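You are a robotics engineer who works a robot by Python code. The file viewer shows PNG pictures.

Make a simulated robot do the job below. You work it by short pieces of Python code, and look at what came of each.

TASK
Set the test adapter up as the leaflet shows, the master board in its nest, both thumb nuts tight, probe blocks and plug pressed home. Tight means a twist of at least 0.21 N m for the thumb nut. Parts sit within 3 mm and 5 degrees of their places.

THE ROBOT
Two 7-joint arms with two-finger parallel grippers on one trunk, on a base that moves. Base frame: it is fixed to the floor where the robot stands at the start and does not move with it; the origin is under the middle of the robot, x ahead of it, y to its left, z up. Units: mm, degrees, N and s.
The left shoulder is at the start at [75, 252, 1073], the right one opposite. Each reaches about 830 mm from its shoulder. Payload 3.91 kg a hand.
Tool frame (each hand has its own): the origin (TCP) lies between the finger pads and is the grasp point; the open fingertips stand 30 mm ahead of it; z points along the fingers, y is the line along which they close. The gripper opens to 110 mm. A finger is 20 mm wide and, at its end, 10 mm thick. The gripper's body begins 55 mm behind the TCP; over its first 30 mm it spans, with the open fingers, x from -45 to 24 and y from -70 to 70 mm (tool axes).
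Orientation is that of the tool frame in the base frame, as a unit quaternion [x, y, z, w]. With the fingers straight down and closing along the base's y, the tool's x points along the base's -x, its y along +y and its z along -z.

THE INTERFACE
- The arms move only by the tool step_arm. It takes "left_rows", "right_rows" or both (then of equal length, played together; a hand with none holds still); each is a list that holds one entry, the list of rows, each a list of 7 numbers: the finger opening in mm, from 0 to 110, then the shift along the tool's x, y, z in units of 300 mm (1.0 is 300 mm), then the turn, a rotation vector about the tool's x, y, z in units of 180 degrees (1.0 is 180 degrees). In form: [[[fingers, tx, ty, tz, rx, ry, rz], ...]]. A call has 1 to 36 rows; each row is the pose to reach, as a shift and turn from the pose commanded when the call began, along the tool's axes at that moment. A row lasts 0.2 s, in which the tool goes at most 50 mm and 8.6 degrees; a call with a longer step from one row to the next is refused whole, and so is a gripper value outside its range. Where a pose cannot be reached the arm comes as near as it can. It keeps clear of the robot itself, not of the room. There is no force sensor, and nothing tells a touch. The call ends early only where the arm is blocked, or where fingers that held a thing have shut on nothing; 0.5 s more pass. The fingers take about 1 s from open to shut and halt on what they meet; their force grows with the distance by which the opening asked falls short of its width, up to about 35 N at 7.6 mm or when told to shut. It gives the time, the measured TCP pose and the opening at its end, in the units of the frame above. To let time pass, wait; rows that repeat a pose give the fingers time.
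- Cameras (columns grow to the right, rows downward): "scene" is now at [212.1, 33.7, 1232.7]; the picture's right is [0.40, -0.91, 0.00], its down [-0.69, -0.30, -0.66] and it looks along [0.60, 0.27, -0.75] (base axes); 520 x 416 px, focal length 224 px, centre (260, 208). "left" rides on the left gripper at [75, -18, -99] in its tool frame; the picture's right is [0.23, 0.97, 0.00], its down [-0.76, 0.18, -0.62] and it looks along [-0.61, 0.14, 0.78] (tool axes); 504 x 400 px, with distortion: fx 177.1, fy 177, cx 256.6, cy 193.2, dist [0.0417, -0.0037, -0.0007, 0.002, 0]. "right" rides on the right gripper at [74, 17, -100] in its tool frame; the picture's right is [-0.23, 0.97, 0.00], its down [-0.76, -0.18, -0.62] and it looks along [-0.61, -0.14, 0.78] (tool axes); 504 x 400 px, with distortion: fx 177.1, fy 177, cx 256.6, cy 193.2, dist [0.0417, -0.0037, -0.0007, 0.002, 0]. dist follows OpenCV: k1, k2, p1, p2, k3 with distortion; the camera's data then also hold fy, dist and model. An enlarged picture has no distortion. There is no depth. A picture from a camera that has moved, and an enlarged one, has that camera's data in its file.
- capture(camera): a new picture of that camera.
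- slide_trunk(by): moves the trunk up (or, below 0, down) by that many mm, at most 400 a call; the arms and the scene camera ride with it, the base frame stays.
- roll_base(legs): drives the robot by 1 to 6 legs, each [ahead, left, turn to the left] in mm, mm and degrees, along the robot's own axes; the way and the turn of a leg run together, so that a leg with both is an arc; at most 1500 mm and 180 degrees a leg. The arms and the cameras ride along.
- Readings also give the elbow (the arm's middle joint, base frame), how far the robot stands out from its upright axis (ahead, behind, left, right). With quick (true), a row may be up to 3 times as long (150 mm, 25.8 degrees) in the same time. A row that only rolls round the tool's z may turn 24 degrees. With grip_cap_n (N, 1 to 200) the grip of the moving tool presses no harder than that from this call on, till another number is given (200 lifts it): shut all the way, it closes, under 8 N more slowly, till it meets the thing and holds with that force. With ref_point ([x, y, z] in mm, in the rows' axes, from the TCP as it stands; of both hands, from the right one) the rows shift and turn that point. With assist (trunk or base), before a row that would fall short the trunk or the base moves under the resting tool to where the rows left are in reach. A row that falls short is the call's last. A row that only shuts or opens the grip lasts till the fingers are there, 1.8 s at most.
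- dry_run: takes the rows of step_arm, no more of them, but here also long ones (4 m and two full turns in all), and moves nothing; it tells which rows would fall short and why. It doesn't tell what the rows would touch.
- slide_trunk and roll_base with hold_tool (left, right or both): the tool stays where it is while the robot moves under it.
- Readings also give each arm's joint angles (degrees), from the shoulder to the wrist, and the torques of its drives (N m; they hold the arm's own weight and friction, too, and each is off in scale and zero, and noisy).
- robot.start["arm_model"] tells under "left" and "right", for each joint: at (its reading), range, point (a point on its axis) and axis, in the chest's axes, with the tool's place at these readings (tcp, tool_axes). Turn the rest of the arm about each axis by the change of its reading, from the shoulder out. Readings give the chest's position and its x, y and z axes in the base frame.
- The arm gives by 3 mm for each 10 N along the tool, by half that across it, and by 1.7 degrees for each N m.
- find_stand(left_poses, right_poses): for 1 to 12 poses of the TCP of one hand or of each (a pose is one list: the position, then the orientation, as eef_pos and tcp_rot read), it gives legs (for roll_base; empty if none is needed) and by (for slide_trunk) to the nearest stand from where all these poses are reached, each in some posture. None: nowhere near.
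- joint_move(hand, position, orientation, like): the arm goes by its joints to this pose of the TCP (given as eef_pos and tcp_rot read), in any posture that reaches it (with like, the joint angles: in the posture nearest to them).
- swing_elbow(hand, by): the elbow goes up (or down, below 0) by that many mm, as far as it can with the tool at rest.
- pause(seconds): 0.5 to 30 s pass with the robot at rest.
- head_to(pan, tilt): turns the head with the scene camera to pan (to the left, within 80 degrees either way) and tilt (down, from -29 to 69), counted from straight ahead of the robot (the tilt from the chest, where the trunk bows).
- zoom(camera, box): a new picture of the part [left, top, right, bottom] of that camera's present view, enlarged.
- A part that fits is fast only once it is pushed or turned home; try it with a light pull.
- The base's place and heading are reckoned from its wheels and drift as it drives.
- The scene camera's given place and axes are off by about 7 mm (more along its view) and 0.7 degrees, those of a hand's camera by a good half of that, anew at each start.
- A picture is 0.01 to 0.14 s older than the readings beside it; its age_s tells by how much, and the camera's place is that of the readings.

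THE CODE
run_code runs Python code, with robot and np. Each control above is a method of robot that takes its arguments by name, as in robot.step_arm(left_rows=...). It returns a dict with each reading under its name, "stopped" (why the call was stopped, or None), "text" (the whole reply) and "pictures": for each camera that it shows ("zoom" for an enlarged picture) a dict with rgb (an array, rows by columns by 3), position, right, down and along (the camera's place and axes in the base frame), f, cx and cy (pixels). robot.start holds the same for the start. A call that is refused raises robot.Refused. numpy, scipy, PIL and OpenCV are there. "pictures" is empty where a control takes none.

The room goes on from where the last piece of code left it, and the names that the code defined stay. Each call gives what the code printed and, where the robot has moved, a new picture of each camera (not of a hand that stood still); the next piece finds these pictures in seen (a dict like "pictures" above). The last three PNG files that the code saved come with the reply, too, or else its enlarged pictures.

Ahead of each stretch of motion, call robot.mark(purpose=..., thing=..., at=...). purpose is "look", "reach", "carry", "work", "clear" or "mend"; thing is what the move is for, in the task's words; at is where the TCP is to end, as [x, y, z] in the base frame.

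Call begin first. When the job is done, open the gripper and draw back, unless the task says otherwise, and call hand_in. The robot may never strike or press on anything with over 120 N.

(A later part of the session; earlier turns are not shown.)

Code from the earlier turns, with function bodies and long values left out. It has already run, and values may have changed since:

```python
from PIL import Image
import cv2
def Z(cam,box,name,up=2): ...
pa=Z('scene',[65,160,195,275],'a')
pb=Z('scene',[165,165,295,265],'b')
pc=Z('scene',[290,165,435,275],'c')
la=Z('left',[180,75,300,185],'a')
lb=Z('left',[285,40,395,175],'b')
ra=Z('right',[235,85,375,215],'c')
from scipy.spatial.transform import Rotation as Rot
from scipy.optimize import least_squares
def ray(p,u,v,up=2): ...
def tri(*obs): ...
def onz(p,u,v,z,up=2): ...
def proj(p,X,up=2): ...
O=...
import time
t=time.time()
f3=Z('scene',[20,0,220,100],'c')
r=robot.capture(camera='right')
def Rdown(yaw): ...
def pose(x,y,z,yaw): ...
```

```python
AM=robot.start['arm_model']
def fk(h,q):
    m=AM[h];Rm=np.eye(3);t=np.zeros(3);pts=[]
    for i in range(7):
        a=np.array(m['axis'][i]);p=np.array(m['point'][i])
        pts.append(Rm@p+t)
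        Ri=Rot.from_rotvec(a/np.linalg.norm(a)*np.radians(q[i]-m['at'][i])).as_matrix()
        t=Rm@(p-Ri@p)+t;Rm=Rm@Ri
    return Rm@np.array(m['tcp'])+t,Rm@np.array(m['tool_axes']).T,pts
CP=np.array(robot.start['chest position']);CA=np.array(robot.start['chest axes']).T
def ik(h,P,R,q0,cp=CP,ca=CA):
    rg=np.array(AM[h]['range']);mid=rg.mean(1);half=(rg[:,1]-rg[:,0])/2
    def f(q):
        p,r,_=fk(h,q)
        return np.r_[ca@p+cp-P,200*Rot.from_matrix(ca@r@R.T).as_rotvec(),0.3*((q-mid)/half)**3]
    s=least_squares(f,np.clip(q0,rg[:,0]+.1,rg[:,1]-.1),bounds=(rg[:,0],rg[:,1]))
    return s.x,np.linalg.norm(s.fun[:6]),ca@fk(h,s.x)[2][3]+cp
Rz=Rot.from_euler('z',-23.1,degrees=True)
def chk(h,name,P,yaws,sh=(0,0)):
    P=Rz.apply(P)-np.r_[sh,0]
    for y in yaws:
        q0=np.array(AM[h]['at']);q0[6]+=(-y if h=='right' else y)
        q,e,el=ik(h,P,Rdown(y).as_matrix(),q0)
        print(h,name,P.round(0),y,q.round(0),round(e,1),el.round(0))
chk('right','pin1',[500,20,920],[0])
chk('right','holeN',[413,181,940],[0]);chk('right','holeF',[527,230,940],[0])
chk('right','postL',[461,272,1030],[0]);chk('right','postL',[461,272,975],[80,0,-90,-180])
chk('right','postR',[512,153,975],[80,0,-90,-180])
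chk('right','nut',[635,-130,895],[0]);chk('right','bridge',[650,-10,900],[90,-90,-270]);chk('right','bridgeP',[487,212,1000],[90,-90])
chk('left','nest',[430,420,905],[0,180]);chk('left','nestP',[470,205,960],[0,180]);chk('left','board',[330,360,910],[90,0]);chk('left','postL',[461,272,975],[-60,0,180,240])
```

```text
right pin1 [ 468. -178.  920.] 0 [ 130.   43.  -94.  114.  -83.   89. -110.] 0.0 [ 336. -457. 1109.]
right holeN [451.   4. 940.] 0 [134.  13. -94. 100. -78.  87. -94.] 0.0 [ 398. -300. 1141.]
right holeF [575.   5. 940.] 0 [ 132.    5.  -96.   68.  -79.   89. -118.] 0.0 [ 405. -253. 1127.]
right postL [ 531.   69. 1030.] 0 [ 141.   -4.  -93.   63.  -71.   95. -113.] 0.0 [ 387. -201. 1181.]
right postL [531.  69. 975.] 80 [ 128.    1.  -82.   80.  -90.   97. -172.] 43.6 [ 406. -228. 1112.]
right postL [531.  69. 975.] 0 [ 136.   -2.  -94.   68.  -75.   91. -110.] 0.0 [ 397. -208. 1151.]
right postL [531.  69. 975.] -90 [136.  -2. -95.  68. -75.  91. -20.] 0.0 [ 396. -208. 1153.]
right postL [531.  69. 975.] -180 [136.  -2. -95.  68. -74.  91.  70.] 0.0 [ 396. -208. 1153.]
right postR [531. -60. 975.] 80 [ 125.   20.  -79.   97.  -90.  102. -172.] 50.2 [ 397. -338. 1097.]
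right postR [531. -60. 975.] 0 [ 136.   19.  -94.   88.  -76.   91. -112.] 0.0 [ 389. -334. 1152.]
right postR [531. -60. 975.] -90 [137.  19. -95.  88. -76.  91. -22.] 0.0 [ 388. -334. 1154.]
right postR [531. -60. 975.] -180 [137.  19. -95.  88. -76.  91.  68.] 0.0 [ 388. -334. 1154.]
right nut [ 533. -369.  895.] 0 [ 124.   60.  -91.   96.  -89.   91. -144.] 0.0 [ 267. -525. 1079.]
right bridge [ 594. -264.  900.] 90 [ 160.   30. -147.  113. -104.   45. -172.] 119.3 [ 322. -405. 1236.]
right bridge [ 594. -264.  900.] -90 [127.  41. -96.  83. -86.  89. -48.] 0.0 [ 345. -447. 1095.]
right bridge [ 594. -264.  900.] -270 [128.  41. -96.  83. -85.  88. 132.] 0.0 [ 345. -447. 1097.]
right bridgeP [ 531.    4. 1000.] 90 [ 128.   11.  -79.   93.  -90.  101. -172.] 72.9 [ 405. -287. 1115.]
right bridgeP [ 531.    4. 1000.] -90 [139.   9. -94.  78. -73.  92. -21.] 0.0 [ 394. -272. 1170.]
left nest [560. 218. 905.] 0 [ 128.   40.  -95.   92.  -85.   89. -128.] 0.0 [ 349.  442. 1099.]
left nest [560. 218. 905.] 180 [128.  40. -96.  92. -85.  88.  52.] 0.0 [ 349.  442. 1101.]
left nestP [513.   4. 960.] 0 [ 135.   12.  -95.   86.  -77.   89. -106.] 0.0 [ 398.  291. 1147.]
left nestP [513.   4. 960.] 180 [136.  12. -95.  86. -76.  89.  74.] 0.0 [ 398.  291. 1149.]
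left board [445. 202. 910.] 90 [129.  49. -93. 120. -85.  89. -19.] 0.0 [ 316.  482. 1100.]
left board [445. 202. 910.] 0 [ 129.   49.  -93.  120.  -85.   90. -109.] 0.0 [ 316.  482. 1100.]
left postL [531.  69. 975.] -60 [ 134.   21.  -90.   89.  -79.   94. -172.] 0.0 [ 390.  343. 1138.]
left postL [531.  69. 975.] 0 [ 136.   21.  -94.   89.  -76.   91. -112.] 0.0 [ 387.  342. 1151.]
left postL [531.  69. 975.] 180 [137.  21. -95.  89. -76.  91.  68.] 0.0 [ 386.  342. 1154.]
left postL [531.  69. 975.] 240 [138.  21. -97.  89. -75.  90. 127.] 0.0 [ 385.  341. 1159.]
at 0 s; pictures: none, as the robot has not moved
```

```python
robot.mark(purpose='reach',thing='test adapter',at=[431,36,1171])
r=robot.roll_base(legs=[[0,0,23.2]])
print(r['text'])
r=robot.head_to(pan=-4,tilt=50)
print(r['text'])
last=r
```

```text
clock: 1.7
left_eef_pos: [259.0, 346.5, 1209.4]
left_tcp_rot: [-0.204, 0.979, -0.003, 0.0]
left_finger_gap: 110.0
left_joint angles: [164.0, 43.8, -83.3, 102.9, -48.6, 115.1, -109.2]
left_joint torques: [12.16, -2.85, 6.59, -2.35, 0.22, 0.09, -0.08]
left_elbow: [60.8, 529.0, 1250.1]
right_eef_pos: [430.5, 39.1, 1171.5]
right_tcp_rot: [-0.204, 0.979, 0.0, 0.0]
right_finger_gap: 109.9
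right_joint angles: [148.4, 31.0, -71.7, 100.2, -58.7, 115.2, -99.8]
right_joint torques: [11.41, 0.07, 5.74, -1.11, -0.12, -0.12, 0.13]
right_elbow: [469.0, -230.0, 1212.6]
trunk travel left (down, up): [-336.0, 178.0]
robot x, y, heading: [-1.4, 0.5, 23.5]
stands out: [457.0, 309.0, 530.0, 472.0]
chest position: [53.1, 22.9, 1082.6]
chest axes: [[0.7811, 0.3395, -0.524], [-0.3985, 0.9172, 0.0002], [0.4807, 0.2086, 0.8517]]
head pan, tilt: [23.8, 48.8]
clock: 3.7
left_eef_pos: [258.7, 346.9, 1209.4]
left_tcp_rot: [-0.204, 0.979, -0.003, 0.0]
left_finger_gap: 110.0
left_joint angles: [164.0, 43.8, -83.3, 102.9, -48.6, 115.2, -109.2]
left_joint torques: [11.82, -2.06, 7.01, -2.26, 0.21, -0.03, -0.07]
left_elbow: [60.8, 529.0, 1250.1]
right_eef_pos: [430.3, 39.5, 1171.5]
right_tcp_rot: [-0.204, 0.979, 0.0, 0.0]
right_finger_gap: 109.9
right_joint angles: [148.4, 31.0, -71.6, 100.3, -58.8, 115.2, -99.8]
right_joint torques: [11.53, -0.53, 5.54, -1.47, -0.08, -0.01, 0.17]
right_elbow: [469.0, -230.0, 1212.6]
trunk travel left (down, up): [-336.0, 178.0]
robot x, y, heading: [-1.4, 0.5, 23.5]
stands out: [456.0, 309.0, 530.0, 472.0]
chest position: [52.9, 23.2, 1082.6]
chest axes: [[0.781, 0.3398, -0.524], [-0.3989, 0.917, 0.0], [0.4805, 0.209, 0.8517]]
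head pan, tilt: [-4.0, 50.0]
at 4 s; pictures: scene, right, left
```

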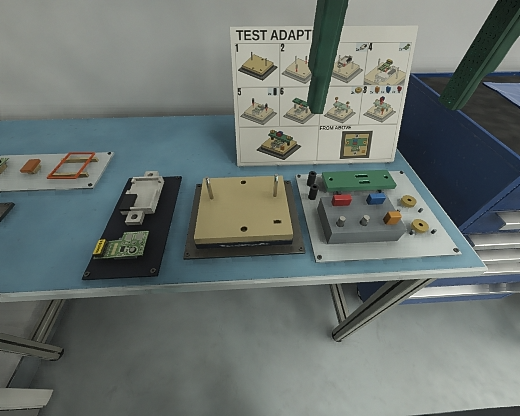

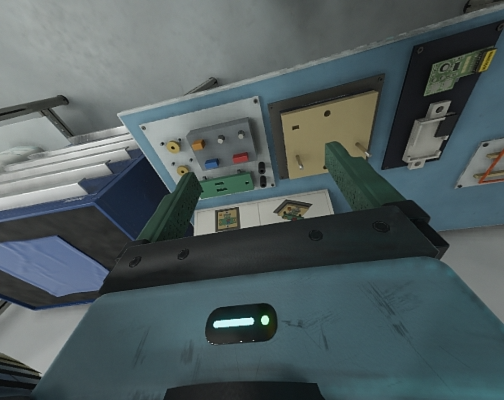

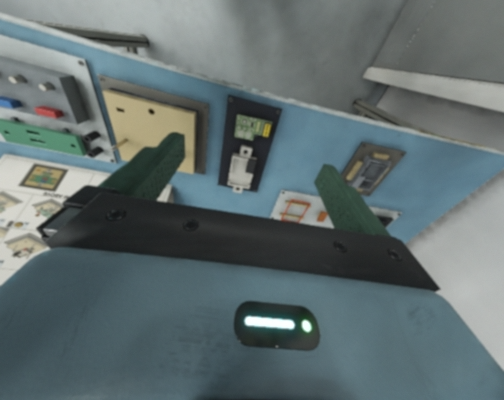

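```python
TH=23.1
RT=Rot.from_euler('z',TH,degrees=True).as_matrix()   # table frame -> base
def toT(v): return RT.T@np.array(v,float)
def toB(v): return RT@np.array(v,float)
SZ={'scene':(520,416),'left':(504,400),'right':(504,400)}
V={}
def mosaic(name,cam,box,zoom=6):
    W,H=SZ[cam];tw,th=W/zoom,(H if cam=='scene' else 396)/zoom
    l,t,r,b=box;l=max(l,0);t=max(t,0);r=min(r,W);b=min(b,H)
    nx=max(1,int(np.ceil((r-l-4)/(tw-4))));ny=max(1,int(np.ceil((b-t-4)/(th-4))))
    xs=np.linspace(l,r-tw,nx) if nx>1 else [np.clip((l+r-tw)/2,0,W-tw)]
    ys=np.linspace(t,b-th,ny) if ny>1 else [np.clip((t+b-th)/2,0,H-th)]
    tiles=[robot.zoom(camera=cam,box=[int(round(x)),int(round(y)),int(round(x))+int(tw),int(round(y))+int(th)])['pictures']['zoom'] for y in ys for x in xs]
    f=float(np.median([p['f'] for p in tiles]))
    x0=min(-p['cx']/p['f'] for p in tiles);x1=max((p['rgb'].shape[1]-p['cx'])/p['f'] for p in tiles)
    y0=min(-p['cy']/p['f'] for p in tiles);y1=max((p['rgb'].shape[0]-p['cy'])/p['f'] for p in tiles)
    w,h=int((x1-x0)*f),int((y1-y0)*f);cx,cy=-x0*f,-y0*f
    acc=np.zeros((h,w,3),np.float32);ws=np.zeros((h,w),np.float32)
    for p in tiles:
        s=f/p['f'];M=np.array([[s,0,cx-.5+s*(.5-p['cx'])],[0,s,cy-.5+s*(.5-p['cy'])]])
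        hh,ww=p['rgb'].shape[:2]
        wt=np.outer(np.minimum(np.arange(hh),np.arange(hh)[::-1]).clip(0,30)+.01,np.minimum(np.arange(ww),np.arange(ww)[::-1]).clip(0,30)+.01).astype(np.float32)
        wt=cv2.warpAffine(wt,M,(w,h));acc+=cv2.warpAffine(p['rgb'].astype(np.float32),M,(w,h),flags=cv2.INTER_CUBIC,borderMode=cv2.BORDER_REPLICATE)*wt[...,None];ws+=wt
    p=tiles[0]
    Rm=Rot.from_matrix(RT.T@np.stack([p['right'],p['down'],p['along']],1)).as_matrix()
    V[name]=dict(cam=cam,pos=toT(p['position']),R=Rm,f=f,cx=cx,cy=cy,rgb=(acc/np.maximum(ws,1e-9)[...,None]).clip(0,255).astype(np.uint8),st={k:v for k,v in last.items() if k not in('pictures','text')})
    return V[name]
def show(name,fn,box=None,scale=None,draw=None):
    im=V[name]['rgb']
    if box is None: box=[0,0,im.shape[1],im.shape[0]]
    box=[int(x) for x in box]
    if scale is None: scale=min(1200/(box[2]-box[0]),1000/(box[3]-box[1]))
    I=np.array(Image.fromarray(im).crop(box).resize((int((box[2]-box[0])*scale),int((box[3]-box[1])*scale)),Image.BICUBIC))
    if draw: draw(I,lambda uv:(np.array(uv)-box[:2])*scale-.5)
    Image.fromarray(I).save(fn+'.png');print(fn,name,'box',box,'scale',round(scale,3))
t=time.time()
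mosaic('s0','scene',[78,160,468,285]);mosaic('r0','right',[135,20,504,205],4);mosaic('l0','left',[0,50,290,200],4)
print(time.time()-t,[(k,v['rgb'].shape,v['f']) for k,v in V.items()])
show('s0','a',[0,0,1200,750],1);show('s0','b',[1150,0,2350,750],1)
```

```text
16.717994213104248 [('s0', (753, 2346, 3), 1348.4), ('r0', (738, 1458, 3), 725.25), ('l0', (600, 1138, 3), 720.3499999999999)]
a s0 box [0, 0, 1200, 750] scale 1
b s0 box [1150, 0, 2350, 750] scale 1
at 4 s; pictures: a.png, b.png
```

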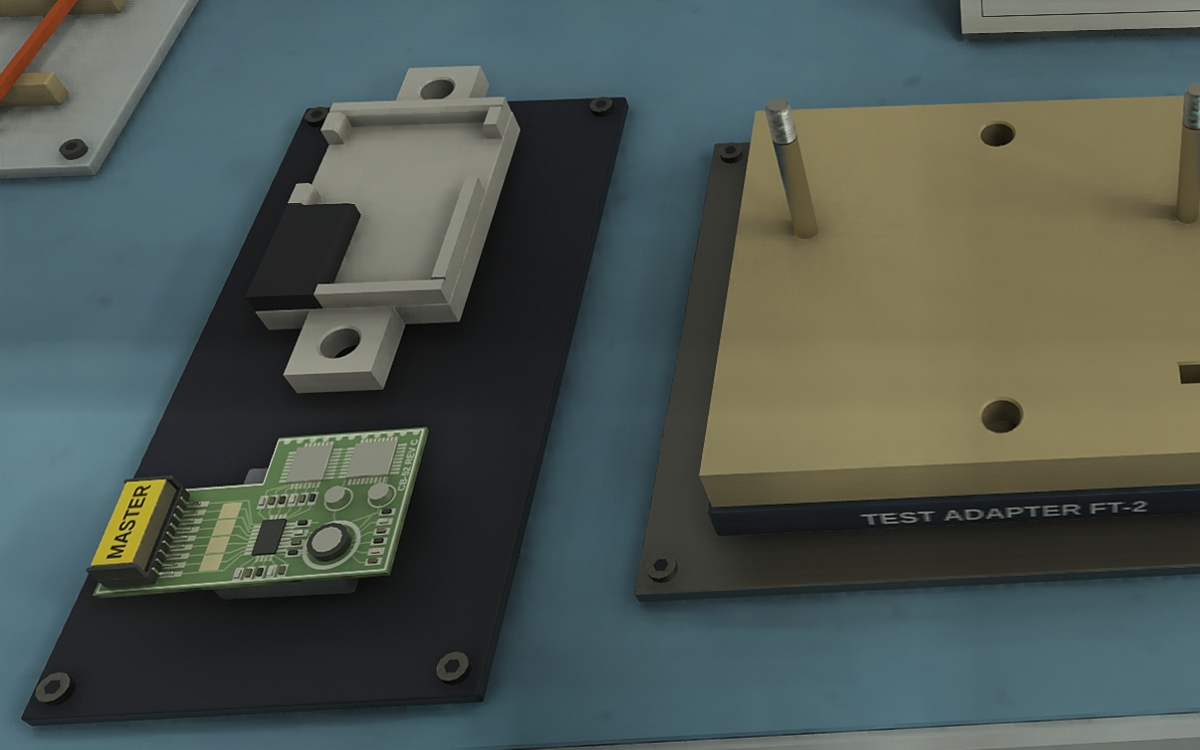

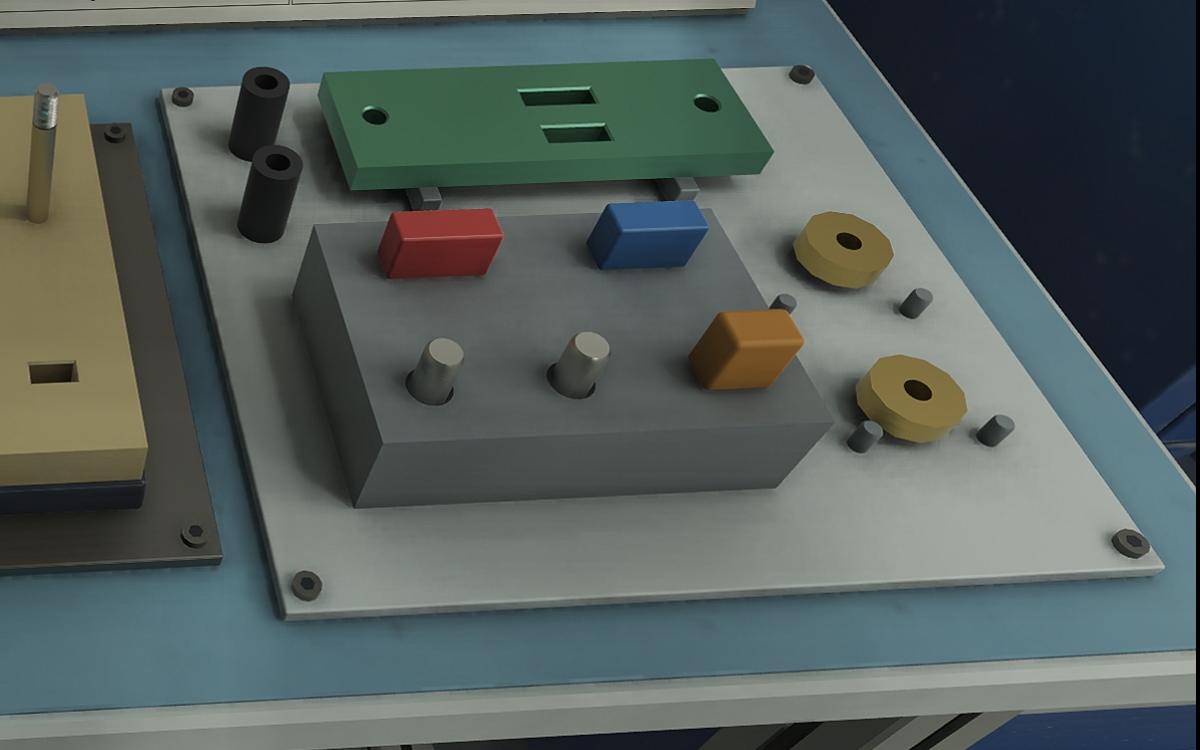

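```python
show('r0','a',None,1);show('l0','b',None,1)
```

```text
a r0 box [0, 0, 1458, 738] scale 1
b l0 box [0, 0, 1138, 600] scale 1
at 4 s; pictures: a.png, b.png
```

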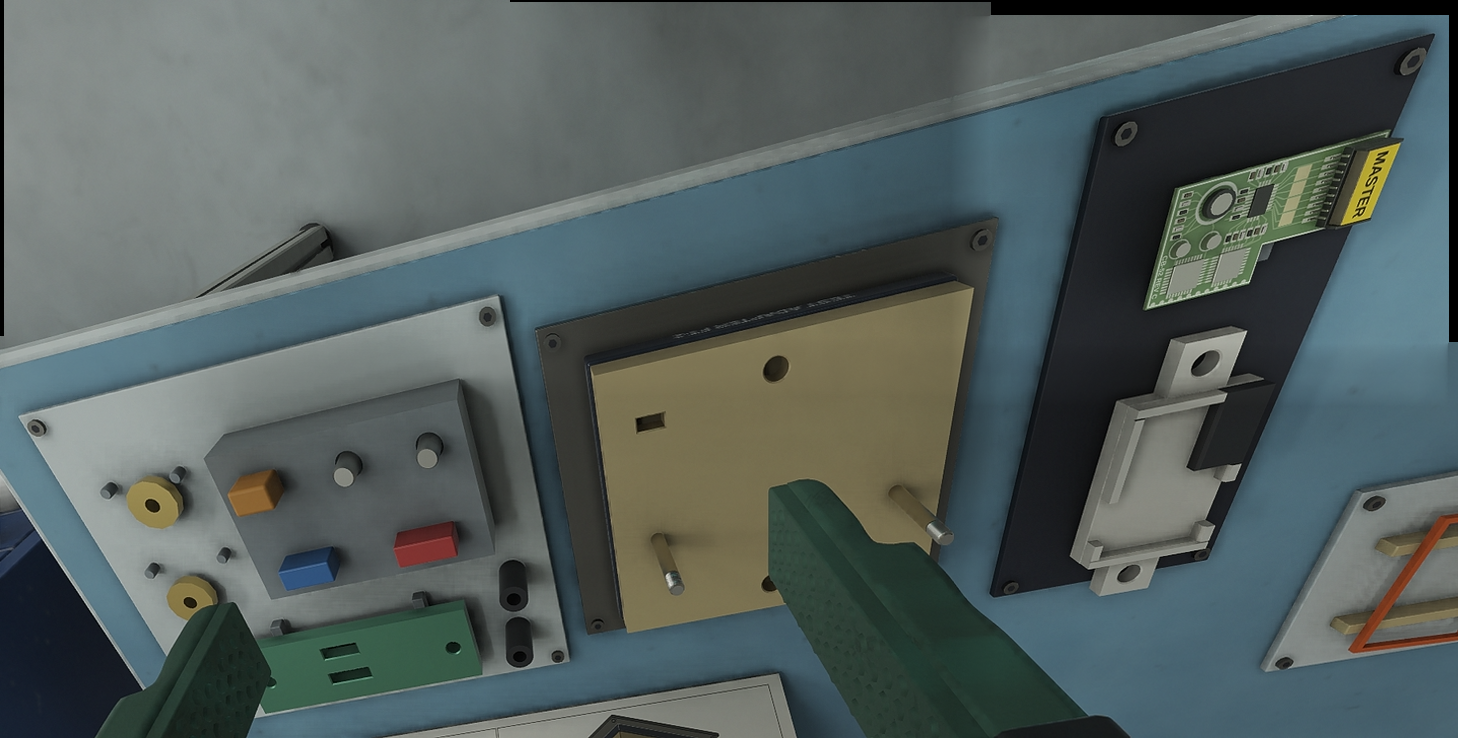

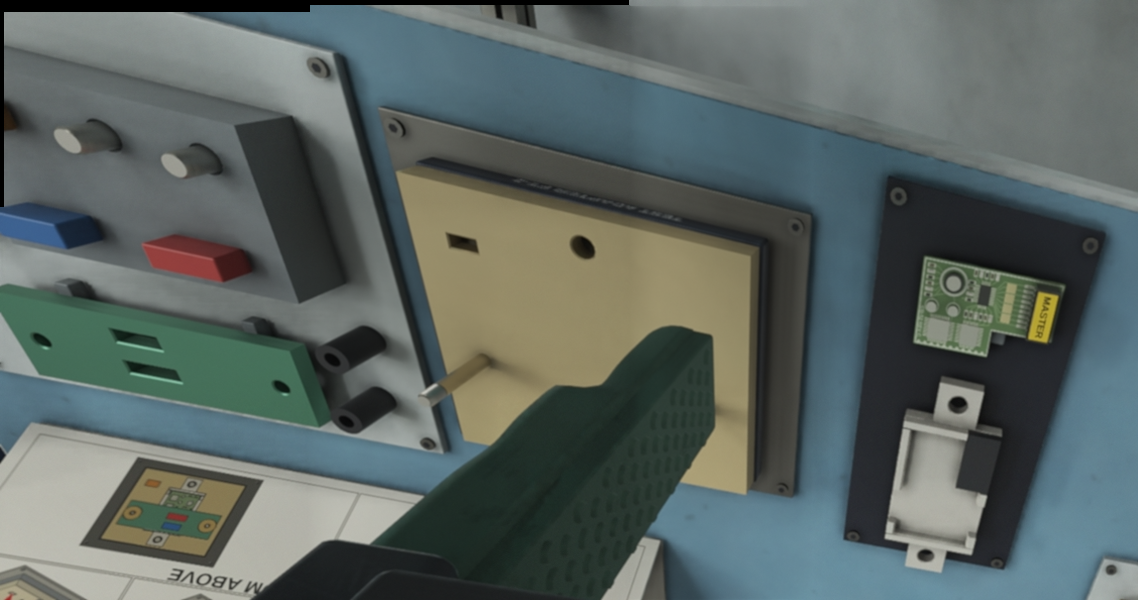

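```python
P={};PR={};F={}   # parameters, priors, factors
def par(n,v,s=None):
    v=np.atleast_1d(np.array(v,float));P[n]=v.copy();PR[n]=(v.copy(),np.ones(len(v))*(50. if s is None else np.array(s,float)))
class Rec(dict):
    def __init__(s): s.used=set()
    def __getitem__(s,k): s.used.add(k);return P[k]
def rv(v): return cv2.Rodrigues(np.radians(np.array(v,float)))[0]
par('m_scene',np.zeros(6),[5,5,8,.7,.7,.7]);par('m_left',np.zeros(6),[3,3,4,.4,.4,.4]);par('m_right',np.zeros(6),[3,3,4,.4,.4,.4])
par('odo',np.zeros(3),[3,3,.5])
def campose(Q,n):
    v=V[n];m=Q['m_'+v['cam']]
    if 'n_'+n not in P: par('n_'+n,np.zeros(6),[.3]*3+[.06]*3)
    e=Q['n_'+n]
    pos=v['pos']+v['R']@m[:3]+e[:3];R=rv(e[3:])@v['R']@rv(m[3:])
    if v.get('pre'):
        o=Q['odo'];Ro=rv([0,0,o[2]]);pos=Ro@pos+np.r_[o[:2],0];R=Ro@R
    return pos,R
def pj(Q,n,X):
    pos,R=campose(Q,n);v=V[n];d=(np.array(X,float)-pos)@R
    return np.stack([d[...,0]/d[...,2]*v['f']+v['cx'],d[...,1]/d[...,2]*v['f']+v['cy']],-1)
def vray(n,u,w):
    pos,R=campose(P,n);v=V[n];d=R@np.array([(u-v['cx'])/v['f'],(w-v['cy'])/v['f'],1]);return pos,d/np.linalg.norm(d)
def vz(n,u,w,z):
    o,d=vray(n,u,w);return o+d*(z-o[2])/d[2]
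def vtri(*obs):
    A=np.zeros((3,3));b=np.zeros(3);rs=[vray(*o) for o in obs]
    for o,d in rs:
        M=np.eye(3)-np.outer(d,d);A+=M;b+=M@o
    X=np.linalg.solve(A,b)
    return X,[round(float(np.linalg.norm(np.cross(X-o,d))),2) for o,d in rs]
SD={}
def solve(it=6,keys=None,free=None):
    keys=list(F) if keys is None else keys;use={}
    for k in keys:
        q=Rec();F[k](q);use[k]=sorted(n for n in q.used if free is None or free(n))
    names=sorted(set(sum(use.values(),[])));off={};N=0
    for n in names: off[n]=N;N+=len(P[n])
    for _ in range(it):
        H=np.zeros((N,N));g=np.zeros(N)
        for n in names:
            i=np.arange(off[n],off[n]+len(P[n]));H[i,i]+=1/PR[n][1]**2;g[i]+=(P[n]-PR[n][0])/PR[n][1]**2
        for k in keys:
            if not use[k]: continue
            r=F[k](P);J=[];idx=[]
            if len(r)==0: continue
            for n in use[k]:
                for j in range(len(P[n])):
                    P[n][j]+=1e-3;J.append((F[k](P)-r)/1e-3);P[n][j]-=1e-3;idx.append(off[n]+j)
            J=np.array(J);w=getattr(F[k],'w',1.)/(1+(r/2.)**2)
            H[np.ix_(idx,idx)]+=(J*w)@J.T;g[idx]+=(J*w)@r
        d=-np.linalg.solve(H,g)
        for n in names: P[n]+=d[off[n]:off[n]+len(P[n])]
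    s=np.sqrt(np.diag(np.linalg.inv(H)))
    for n in names: SD[n]=s[off[n]:off[n]+len(P[n])]
def oldview(name,cam,p):
    V[name]=dict(cam=cam,pos=toT(p['position']),R=Rot.from_matrix(RT.T@np.stack([p['right'],p['down'],p['along']],1)).as_matrix(),f=1000.,cx=0.,cy=0.,pre=True,st=robot.start)
oldview('sp','scene',pa);oldview('lp','left',la);oldview('rp','right',ra)
def cvt(p,u,v): return ('sp' if any(p is q for q in(pa,pb,pc,f3)) else 'lp' if any(p is q for q in (la,lb)) else 'rp',(u/2-p['cx'])/p['f']*1000,(v/2-p['cy'])/p['f']*1000)
OB={k:[cvt(*o) for o in v] for k,v in O.items()}
new={'holeN':[(1002,415.5),(776,368.5),(582,247)],'holeF':[(997.5,133),None,None],'cNL':[(699,475),(973,289),(751,253)],'cNR':[(1297,447),(592,375),(396,172)],'cFR':[(1235,95),(627,632),None],'cFL':[(754,112),None,(746,494)],
'postL':[(777,104),(945,538),None],'postR':[(1196,90.5),(677,589),(426,401)],'sock':[(1203,372),(650.5,422),(463,243)],
'sNL':[(661,566),(981.5,239.5),(795.5,226.5)],'sNR':[(1345.5,531.5),(552.5,343),(394,128)],'sFR':[(1265,131.5),(597.5,625),None],'sFL':[(730,151),None,(782,489)],
'tNL':[(1457.5,583.5),(487.5,317),(317,68)],'tFL':[(1333,95),(558,657),(427,443.5)],'tFR':[(1953,73),None,None],'tNR':[(2283,541.5),(37,428.5),None],
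'sp1':[(1428,161.5),(513.5,598.5),(334,359)],'sp2':[(1416,81.5),(519.5,656),(347,420)],'pin1':[(1596,351),(428.5,457.5),(174,164)],'pin2':[(1741.5,345.5),(345,476.5),(69,141)],
'nut1':[(2068,390),(152.5,505.5),None],'nut2':[(1999,241),(190,602),None],'brR':[(1857,103.5),None,(41.5,340.5)],'brL':[(1525,115.5),(453,648),(281,387)],
'nestH':[(340,342.5),(1205.5,363),(958.5,404.5)],'nestH2':[(438,89),(1128.5,573.5),(926,555.5)],
'bA':[(388,574),(1176,189),(924,257)],'bB':[(427,427.5),(1144,310),(914,343)],'bC':[(277,438),(1249,283),(987,356)],'bD':[(94,596),(1391,130),(1066,281)],
'kNL':[(52.5,686.5),(1412.5,61),(1090,246)],'kNR':[(452.5,665.5),(1126.5,133),(898,196)],'kFR':[(601,104),(1010,588.5),(853,537)]}
for k,v in new.items(): OB.setdefault(k,[]).extend([(n,*uv) for n,uv in zip(('s0','r0','l0'),v) if uv])
ZG={'holeN':'tan','holeF':'tan','sock':'tan','brR':'br','brL':'br'}
def zg(k): return ZG.get(k) or ('tan' if k[0]=='c' else 'screw' if k[0] in 'stk' and k[1] in 'NF' else k[:-1] if k[:-1] in('post','sp','pin','nut','b') else 'nestH')
def addpt(k):
    X=vtri(*OB[k])[0];par('p_'+k,X[:2])
    if 'z_'+zg(k) not in P: par('z_'+zg(k),X[2])
    for n,u,v in OB[k]:
        F['pt',k,n]=(lambda Q,k=k,n=n,u=u,v=v:(pj(Q,n,np.r_[Q['p_'+k],Q['z_'+zg(k)]])-[u,v])/.8)
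for k in OB: addpt(k)
solve(25)
for n in P:
    if n[0] in 'mnoz': print(n,P[n],SD[n])
for k in OB: print(k,P['p_'+k],[(n,(F['pt',k,n](P)*.8).round(1).tolist()) for n,_,_ in OB[k]])
for n in ('rp','r0','lp','l0'):
    v=V[n];h=v['cam'];Rt=RT.T@Rot.from_quat(v['st'][h+'_tcp_rot']).as_matrix()
    print(n,Rt.T@(v['pos']-toT(v['st'][h+'_eef_pos'])),Rot.from_matrix(Rt.T@v['R']).as_rotvec(degrees=True))
```

```text
m_scene [ 7.73 -3.72  3.59  0.1   0.04 -0.49] [1.27 1.76 2.21 0.1  0.17 0.19]
m_left [ 1.86  3.09  4.51 -0.08 -0.16  0.07] [1.97 2.01 2.35 0.14 0.16 0.19]
m_right [ 1.09 -3.8  -4.32  0.04  0.09 -0.22] [1.64 1.95 2.44 0.13 0.17 0.19]
odo [0.35 0.63 0.09] [0.53 0.79 0.06]
n_sp [-0.04  0.02  0.13  0.    0.    0.01] [0.29 0.29 0.25 0.05 0.05 0.05]
n_lp [ 0.11 -0.08 -0.05 -0.01 -0.01  0.04] [0.29 0.29 0.28 0.05 0.05 0.05]
n_s0 [ 0.05 -0.05 -0.13 -0.01 -0.   -0.01] [0.29 0.29 0.25 0.05 0.05 0.05]
n_r0 [ 0.05 -0.02 -0.05 -0.04 -0.02  0.03] [0.29 0.29 0.28 0.05 0.05 0.05]
n_l0 [-0.1   0.06  0.05  0.    0.01 -0.04] [0.29 0.29 0.28 0.05 0.05 0.05]
z_tan [888.6] [4.47]
z_post [945.95] [4.04]
z_screw [857.66] [4.72]
n_rp [-0.07  0.07  0.05  0.05 -0.   -0.03] [0.29 0.29 0.28 0.05 0.05 0.05]
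z_sp [888.66] [4.49]
z_pin [910.54] [4.31]
z_nut [869.21] [4.67]
z_br [876.93] [4.6]
z_nestH [876.28] [4.6]
z_b [870.35] [4.63]
holeN [461.32   1.92] [('sp', [0.7, 0.1]), ('lp', [-0.0, -0.3]), ('s0', [-0.3, -0.3]), ('r0', [-0.3, -0.1]), ('l0', [0.6, 0.1])]
holeF [586.95   2.19] [('sp', [-0.1, 0.1]), ('lp', [-0.1, 0.7]), ('s0', [-0.0, 0.6])]
cNL [444.44  91.76] [('sp', [-0.3, -0.0]), ('lp', [-1.4, 0.6]), ('s0', [-0.1, 0.1]), ('r0', [0.6, -1.7]), ('l0', [-0.3, 3.0])]
cNR [445.03 -87.27] [('sp', [-0.3, -0.0]), ('lp', [-0.5, -0.1]), ('s0', [0.7, -0.1]), ('r0', [2.0, 0.6]), ('l0', [0.6, -0.4])]
cFR [603.94 -87.42] [('sp', [0.5, -0.1]), ('lp', [-0.1, -0.9]), ('s0', [-0.6, -0.6]), ('r0', [-0.3, 0.1])]
postL [542.11  68.09] [('sp', [-0.3, 0.3]), ('lp', [-0.3, 0.6]), ('s0', [0.3, 1.1]), ('r0', [0.8, 0.8])]
postR [542.37 -63.05] [('sp', [-0.4, -0.1]), ('lp', [0.8, 0.1]), ('s0', [0.5, 0.1]), ('r0', [0.2, 0.2]), ('l0', [-0.7, -0.4])]
sock [474.53 -61.58] [('sp', [0.0, -0.0]), ('lp', [-0.1, -0.2]), ('s0', [-0.2, 0.1]), ('r0', [-0.2, 0.3]), ('l0', [-0.1, 0.1])]
sNL [432.27 108.53] [('sp', [0.2, 0.2]), ('lp', [-0.8, -0.4]), ('s0', [-0.3, -0.6]), ('r0', [0.5, 0.1]), ('l0', [0.1, 0.1])]
sNR [ 432.84 -104.29] [('sp', [0.2, 0.2]), ('lp', [0.4, -0.0]), ('rp', [0.7, 1.8]), ('s0', [0.1, 0.2]), ('r0', [0.1, -0.3]), ('l0', [-0.2, -0.6])]
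sFR [ 615.87 -104.12] [('sp', [0.5, 0.2]), ('lp', [0.5, -1.4]), ('rp', [1.0, 0.3]), ('s0', [0.7, -0.2]), ('r0', [0.0, 0.3])]
tNL [ 413.2  -135.26] [('sp', [0.0, -0.2]), ('lp', [-0.2, 0.4]), ('rp', [-0.5, -0.2]), ('s0', [-0.5, -0.1]), ('r0', [-0.1, -0.2]), ('l0', [0.3, -0.3])]
tFL [ 636.04 -134.87] [('sp', [0.1, 0.1]), ('lp', [0.3, 0.1]), ('s0', [0.1, 0.1]), ('r0', [-0.2, -0.5]), ('l0', [0.0, 0.5])]
tFR [ 637.09 -398.14] [('sp', [-0.0, 0.1]), ('rp', [-0.5, -0.2]), ('s0', [-0.2, -0.3])]
sp1 [ 564.48 -152.79] [('sp', [-0.0, 0.2]), ('lp', [-0.1, -0.8]), ('s0', [-0.4, 0.1]), ('r0', [0.2, 0.7]), ('l0', [-1.2, 0.8])]
sp2 [ 607.46 -157.64] [('sp', [-0.1, 0.5]), ('lp', [0.3, 0.3]), ('s0', [0.1, 0.5]), ('r0', [0.0, -0.1]), ('l0', [-0.3, 1.2])]
pin1 [ 459.81 -176.89] [('sp', [0.5, -0.2]), ('rp', [0.1, -0.4]), ('s0', [-0.2, 0.8]), ('r0', [-1.3, 0.3]), ('l0', [0.5, 0.8])]
pin2 [ 459.97 -221.53] [('sp', [-0.6, -0.8]), ('rp', [0.2, -0.2]), ('s0', [-0.0, -0.2]), ('r0', [-0.9, 0.0]), ('l0', [-0.3, -0.5])]
nut1 [ 466.7  -350.25] [('sp', [0.1, -0.1]), ('rp', [-0.6, 0.0]), ('s0', [-0.1, -0.2]), ('r0', [0.5, -0.2])]
nut2 [ 532.9  -359.98] [('sp', [0.1, 0.0]), ('rp', [0.1, -0.1]), ('s0', [0.3, -0.1]), ('r0', [0.5, -0.0])]
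brR [ 599.9  -332.22] [('sp', [-0.1, -0.2]), ('rp', [-0.3, -0.2]), ('s0', [-0.1, -0.3]), ('l0', [0.1, -0.3])]
brL [ 599.41 -200.73] [('sp', [0.0, 0.0]), ('lp', [-0.1, 0.4]), ('s0', [0.2, -0.1]), ('r0', [0.2, -0.7]), ('l0', [0.2, 0.0])]
nestH [510.49 220.85] [('sp', [0.1, 0.5]), ('lp', [0.4, 0.3]), ('s0', [-0.1, 0.1]), ('r0', [-0.1, -0.1]), ('l0', [-0.5, 0.3])]
bA [426.93 184.14] [('sp', [-0.9, -0.9]), ('lp', [0.3, -0.2]), ('s0', [0.9, -1.2]), ('r0', [-0.3, -0.9]), ('l0', [0.3, -1.5])]
bB [478.94 186.49] [('sp', [-0.7, -0.3]), ('lp', [-0.2, -0.1]), ('s0', [0.2, -0.2]), ('r0', [-0.0, 0.0]), ('l0', [-0.0, -0.4])]
bC [477.02 232.71] [('sp', [0.2, 0.4]), ('lp', [0.6, 0.2]), ('s0', [0.7, 0.6]), ('r0', [-0.0, 0.1]), ('l0', [0.4, 0.7])]
kNL [402.25 277.39] [('sp', [-0.2, 0.0]), ('lp', [-0.6, 0.0]), ('s0', [-0.1, -0.1]), ('r0', [0.2, 0.3]), ('l0', [0.2, -0.4])]
kNR [402.42 164.19] [('sp', [0.3, 0.1]), ('lp', [0.1, 0.2]), ('s0', [-0.3, 0.5]), ('r0', [-0.7, 0.4]), ('l0', [0.7, -0.1])]
kFR [645.63 164.58] [('sp', [0.5, -0.8]), ('lp', [0.5, -0.4]), ('s0', [0.4, -0.3]), ('r0', [0.5, -0.2]), ('l0', [0.1, -0.6])]
cFL [603.16  92.42] [('s0', [0.3, -0.1]), ('l0', [0.8, -0.3])]
sFL [615.16 109.09] [('s0', [-0.2, 0.0]), ('l0', [-0.4, 0.1])]
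tNR [ 413.81 -398.32] [('s0', [-0.1, 0.0]), ('r0', [-0.2, 0.0])]
nestH2 [636.24 221.02] [('s0', [-0.3, 0.0]), ('r0', [-0.0, 0.2]), ('l0', [-0.5, -0.1])]
bD [423.85 267.88] [('s0', [-0.8, -0.0]), ('r0', [-1.8, -0.5]), ('l0', [-0.5, 4.3])]
rp [  72.9    17.3  -100.27] [-27.28 -34.66  98.72]
r0 [  73.07   16.56 -100.2 ] [-27.37 -34.53  98.87]
lp [ 75.53 -16.65 -99.23] [-32.54 -25.76  73.81]
l0 [ 75.44 -18.49 -99.8 ] [-32.73 -25.64  73.71]
at 4 s; pictures: none, as the robot has not moved
```

```python
def multi(fn,items,cols=2):
    ims=[];ps=[]
    for cam,box in items:
        p=robot.zoom(camera=cam,box=box)['pictures']['zoom'];ps.append(p)
        I=np.zeros((500,600,3),np.uint8);h,w=p['rgb'].shape[:2];I[:h,:w]=(255*(p['rgb']/255.)**.6).astype(np.uint8);ims.append(I)
    Image.fromarray(np.vstack([np.hstack(ims[i:i+cols]) for i in range(0,len(ims),cols)])).save(fn+'.png');return ps
fp=multi('a',[('right',[152,150,236,216]),('right',[292,120,376,186]),('left',[135,112,219,178]),('left',[282,145,366,211])])
fs=multi('b',[('scene',[275,60,361,129]),('scene',[410,60,496,129])])
```

```text
at 4 s; pictures: a.png, b.png
```

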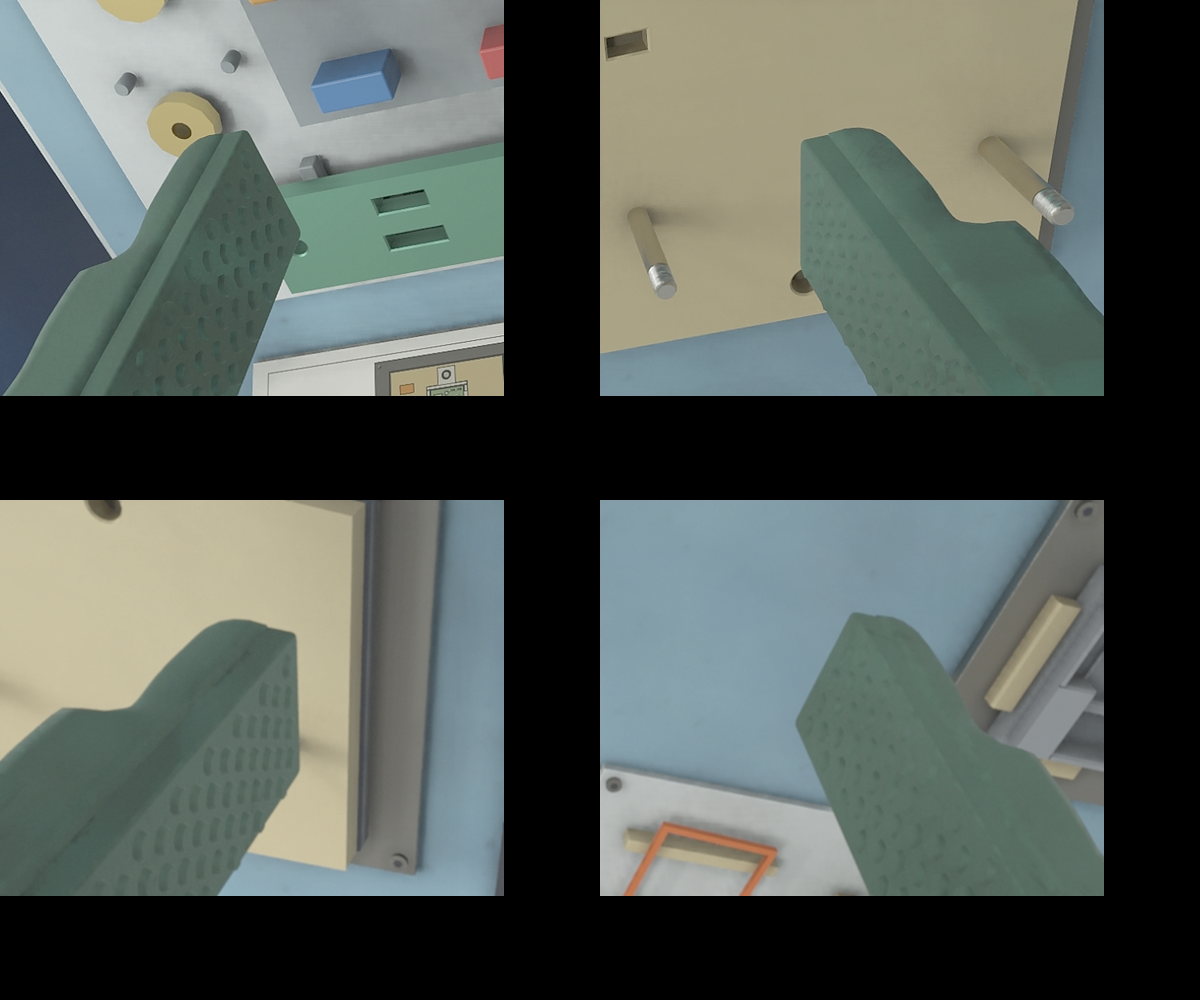

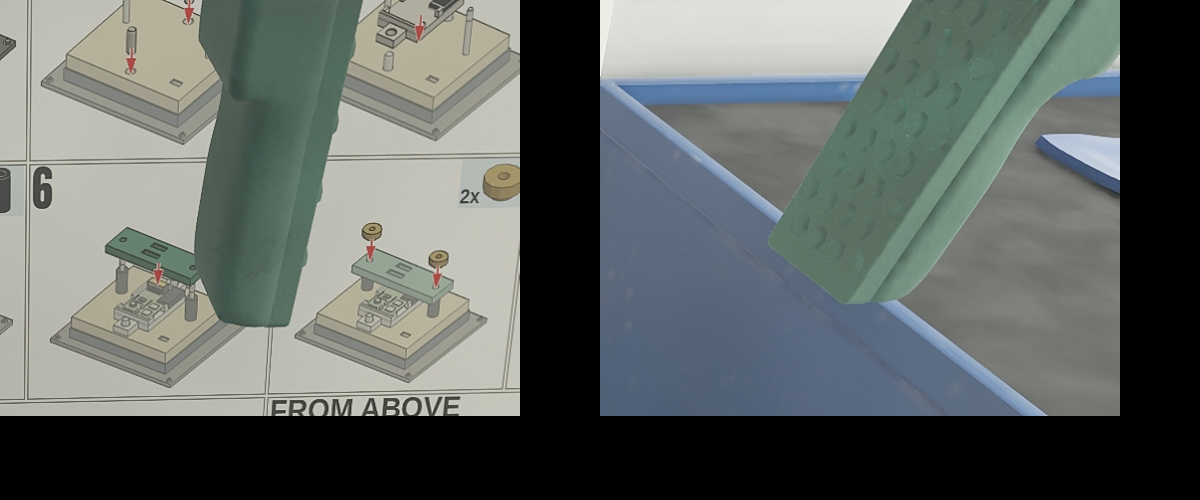

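```python
par('mt_right',[73.5,17,-100.2,-27.3,-34.6,98.8],[1,1,1,.5,.5,.5]);par('mt_left',[75.3,-17.7,-99.4,-32.6,-25.7,73.75],[1,1,1,.5,.5,.5])
par('fing',[10,0,30],[.7,.7,.5])
def toolpose(Q,n):
    v=V[n];e=Q['n_'+n];m=Q['mt_'+v['cam']]
    R=rv(e[3:])@v['R']@rv(m[3:]).T;return v['pos']+e[:3]-R@m[:3],R
def addread(n):
    v=V[n];h=v['cam'];campose(P,n)
    if h=='scene': return
    p0=toT(v['st'][h+'_eef_pos']);R0=RT.T@Rot.from_quat(v['st'][h+'_tcp_rot']).as_matrix()
    def f(Q):
        p,R=toolpose(Q,n);return np.r_[(p-p0)/.5,np.degrees(cv2.Rodrigues(R@R0.T)[0].ravel())/.13]
    F['read',n]=f
for n in('rp','r0','lp','l0'): addread(n)
def inview(n,p,u,v,up=1): return np.array([(u/up-p['cx'])/p['f']*V[n]['f']+V[n]['cx'],(v/up-p['cy'])/p['f']*V[n]['f']+V[n]['cy']])
def addfing(n,hv,sx,sy,uv,gap=110,s=1.2):
    def f(Q):
        p,R=toolpose(Q,hv);g=Q['fing'];return (pj(Q,n,p+R@[sx*g[0],sy*(gap/2+g[1]),g[2]])-uv)/s
    F['fing',n,hv,sx,sy]=f
for n,hv,p,sx,sy,u,v,up in [('r0','r0',fp[0],1,-1,246,129,1),('r0','r0',fp[0],-1,-1,301,234,1),('r0','r0',fp[1],1,1,201,141,1),('r0','r0',fp[1],-1,1,201,270,1),
 ('l0','l0',fp[2],1,-1,296.5,133,1),('l0','l0',fp[2],-1,-1,300,270,1),('l0','l0',fp[3],1,1,253,111.5,1),('l0','l0',fp[3],-1,1,195,222,1),
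 ('s0','r0',fs[0],1,1,289,327,1),('s0','r0',fs[1],1,-1,247,305,1),('s0','r0',fs[1],-1,-1,166,243,1),('sp','lp',f3,1,1,270,258,2),('sp','lp',f3,-1,1,370,230,2),('sp','lp',f3,1,-1,817,350,2)]:
    addfing(n,hv,sx,sy,inview(n,p,u,v,up),s=2 if n[0]=='s' else 1)
solve(20)
for n in P:
    if n[0] in 'mnozf': print(n,P[n],SD[n])
for k in F:
    if k[0] in('fing','read'): print(k,F[k](P))
for k in OB: print(k,P['p_'+k],end='; ')
```

```text
m_scene [ 8.96 -6.39  2.03  0.07  0.12 -0.35] [0.51 0.61 0.63 0.1  0.08 0.07]
m_left [ 1.36  6.23  3.07 -0.12 -0.27  0.21] [0.47 0.58 0.65 0.12 0.08 0.08]
m_right [-1.07 -1.27 -5.43 -0.    0.06 -0.04] [0.44 0.55 0.65 0.11 0.09 0.08]
odo [0.47 0.22 0.1 ] [0.36 0.51 0.05]
n_sp [-0.14 -0.02  0.12  0.01  0.01  0.01] [0.27 0.28 0.25 0.05 0.05 0.05]
n_lp [ 0.04 -0.12  0.02  0.01 -0.02  0.03] [0.26 0.26 0.26 0.05 0.05 0.05]
n_s0 [ 0.15 -0.02 -0.11 -0.01 -0.01 -0.01] [0.27 0.28 0.25 0.05 0.05 0.05]
n_r0 [-0.01 -0.03 -0.02 -0.06 -0.03  0.03] [0.26 0.27 0.26 0.05 0.05 0.05]
n_l0 [-0.03  0.12 -0.   -0.02  0.01 -0.04] [0.26 0.27 0.26 0.05 0.05 0.05]
z_tan [889.51] [0.83]
z_post [947.19] [0.8]
z_screw [858.42] [0.92]
n_rp [-0.06  0.05  0.02  0.07  0.   -0.03] [0.27 0.27 0.26 0.05 0.05 0.05]
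z_sp [889.62] [0.96]
z_pin [911.6] [0.84]
z_nut [870.2] [1.06]
z_br [877.91] [1.03]
z_nestH [877.19] [1.01]
z_b [871.19] [0.94]
mt_right [  72.94   17.   -100.31  -27.34  -34.6    98.81] [0.39 0.41 0.36 0.11 0.11 0.09]
mt_left [ 75.38 -17.76 -99.48 -32.65 -25.7   73.8 ] [0.39 0.43 0.37 0.1  0.1  0.09]
fing [ 9.77  0.94 30.14] [0.08 0.16 0.49]
('read', 'rp') [ 0.1   0.63 -0.08 -0.16  0.31  0.26]
('read', 'r0') [-0.23 -0.86 -0.23  0.13 -0.08  0.02]
('read', 'lp') [ 0.5   1.65 -0.54 -0.59  0.38 -0.06]
('read', 'l0') [-0.2  -0.88  0.69  0.36 -0.02  0.5 ]
('fing', 'r0', 'r0', 1, -1) [0.23 0.16]
('fing', 'r0', 'r0', -1, -1) [ 0.12 -0.97]
('fing', 'r0', 'r0', 1, 1) [-0.11  0.38]
('fing', 'r0', 'r0', -1, 1) [-0.45 -0.43]
('fing', 'l0', 'l0', 1, -1) [ 0.11 -1.07]
('fing', 'l0', 'l0', -1, -1) [0.02 0.4 ]
('fing', 'l0', 'l0', 1, 1) [ 0.23 -0.18]
('fing', 'l0', 'l0', -1, 1) [-0.13  0.81]
('fing', 's0', 'r0', 1, 1) [-0.29 -0.67]
('fing', 's0', 'r0', 1, -1) [-0.54 -0.29]
('fing', 's0', 'r0', -1, -1) [ 0.49 -0.35]
('fing', 'sp', 'lp', 1, 1) [-0.29  0.08]
('fing', 'sp', 'lp', -1, 1) [ 0.47 -0.12]
('fing', 'sp', 'lp', 1, -1) [0.63 0.05]
holeN [463.57   0.2 ]; holeF [589.88   0.12]; cNL [446.89  90.59]; cNR [446.93 -89.41]; cFR [606.66 -90.01]; postL [544.97  66.48]; postR [544.82 -65.37]; sock [476.66 -63.68]; sNL [434.68 107.5 ]; sNR [ 434.62 -106.48]; sFR [ 618.62 -106.79]; tNL [ 414.79 -137.55]; tFL [ 638.79 -137.79]; tFR [ 638.98 -402.27]; sp1 [ 566.76 -155.6 ]; sp2 [ 609.95 -160.59]; pin1 [ 461.47 -179.54]; pin2 [ 461.5 -224.4]; nut1 [ 467.81 -353.59]; nut2 [ 534.27 -363.54]; brR [ 601.72 -335.92]; brL [ 601.67 -203.83]; nestH [513.63 220.22]; bA [429.52 183.54]; bB [481.83 185.77]; bC [480.05 232.27]; kNL [405.   277.43]; kNR [404.84 163.57]; kFR [649.41 163.28]; cFL [606.45  90.82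]; sFL [618.55 107.55]; tNR [ 414.62 -401.87]; nestH2 [640.07 220.06]; bD [426.69 267.82];
at 4 s; pictures: none, as the robot has not moved
```

```python
def circ(c,r,n=72,a0=0,a1=360,R=None):
    a=np.radians(np.linspace(a0,a1,n));X=np.stack([r*np.cos(a),r*np.sin(a),0*a],1)
    return np.array(c,float)+(X if R is None else X@R.T)
def rect(c,hx,hy,yaw=0,R=None):
    X=np.array([[hx,hy,0],[-hx,hy,0],[-hx,-hy,0],[hx,-hy,0],[hx,hy,0.]])@rv([0,0,yaw]).T
    return np.array(c,float)+(X if R is None else X@R.T)
def crop3(n,X,rad,curves=(),size=600,gam=.8):
    uv=pj(P,n,X);pos,R=campose(P,n);h=rad*V[n]['f']/((np.array(X)-pos)@R[:,2])
    s=size/(2*h);o=np.round(uv-h);s=round(s,2)
    M=np.array([[s,0,s*(.5-o[0])-.5],[0,s,s*(.5-o[1])-.5]])
    I=cv2.warpAffine(V[n]['rgb'],M,(size,size),flags=cv2.INTER_CUBIC);I=(255*(I/255.)**gam).astype(np.uint8)
    cols=[(255,0,0),(0,255,255),(255,255,0),(255,0,255),(0,255,0)]
    for i,c in enumerate(curves):
        q=(pj(P,n,c)-o)*s-.5
        L=np.r_[0,np.cumsum(np.linalg.norm(np.diff(q,axis=0),axis=1))]
        for t in np.arange(0,min(L[-1],20000)+.1,7): cv2.circle(I,(int(np.interp(t,L,q[:,0])*16),int(np.interp(t,L,q[:,1])*16)),10,cols[i%5],-1,cv2.LINE_AA,4)
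    return I,o,s
SH={}
def sheet(fn,items,cols=2,size=600,gam=.8):
    ims=[];SH[fn]=(cols,size,[])
    for it in items:
        I,o,s=crop3(*it,size=size,gam=gam);ims.append(I);SH[fn][2].append((it[0],o,s))
    while len(ims)%cols: ims.append(0*ims[0])
    Image.fromarray(np.vstack([np.hstack(ims[i:i+cols]) for i in range(0,len(ims),cols)])).save(fn+'.png')
def px(fn,u,v):
    cols,size,L=SH[fn];n,o,s=L[int(v//size)*cols+int(u//size)];return (n,o[0]+(u%size)/s,o[1]+(v%size)/s)
def pt(k): return np.r_[P['p_'+k],P['z_'+zg(k)]]
blk=vtri(('s0',1533,443),('r0',458,385));print(blk,vtri(('s0',1983,423),('r0',204,459)))
zb=blk[0][2]
it=[]
for k in('pin1','pin2'):
    X=pt(k);Y=np.r_[X[:2],zb]
    for n in('s0','r0','l0'): it.append((n,X-[0,0,8],20,[circ(X,5),circ(Y,6),circ(Y,7.5)]))
sheet('a',it,3,450)
it=[]
for k in('holeN','holeF'):
    it.append(('s0',pt(k),14,[circ(pt(k),7)]))
it.append(('s0',pt('sock'),16,[rect(pt('sock'),4,8)]))
it.append(('s0',pt('postR')-[0,0,8],16,[circ(pt('postR'),3),circ(pt('postR')-[0,0,15],4)]))
it.append(('s0',pt('sp1')-[0,0,15],28,[circ(pt('sp1'),9),circ(pt('sp1'),4.5),circ(pt('sp1')-[0,0,34],9)]))
it.append(('s0',pt('nut1'),25,[circ(pt('nut1'),15),circ(pt('nut1'),4.5),circ(pt('nut1')-[0,0,10],15)]))
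sheet('b',it,3,450)
```

```text
(array([ 432.4 , -154.84,  906.84]), [1.28, 1.28]) (array([ 442.4 , -300.45,  892.05]), [0.02, 0.02])
at 4 s; pictures: a.png, b.png
```

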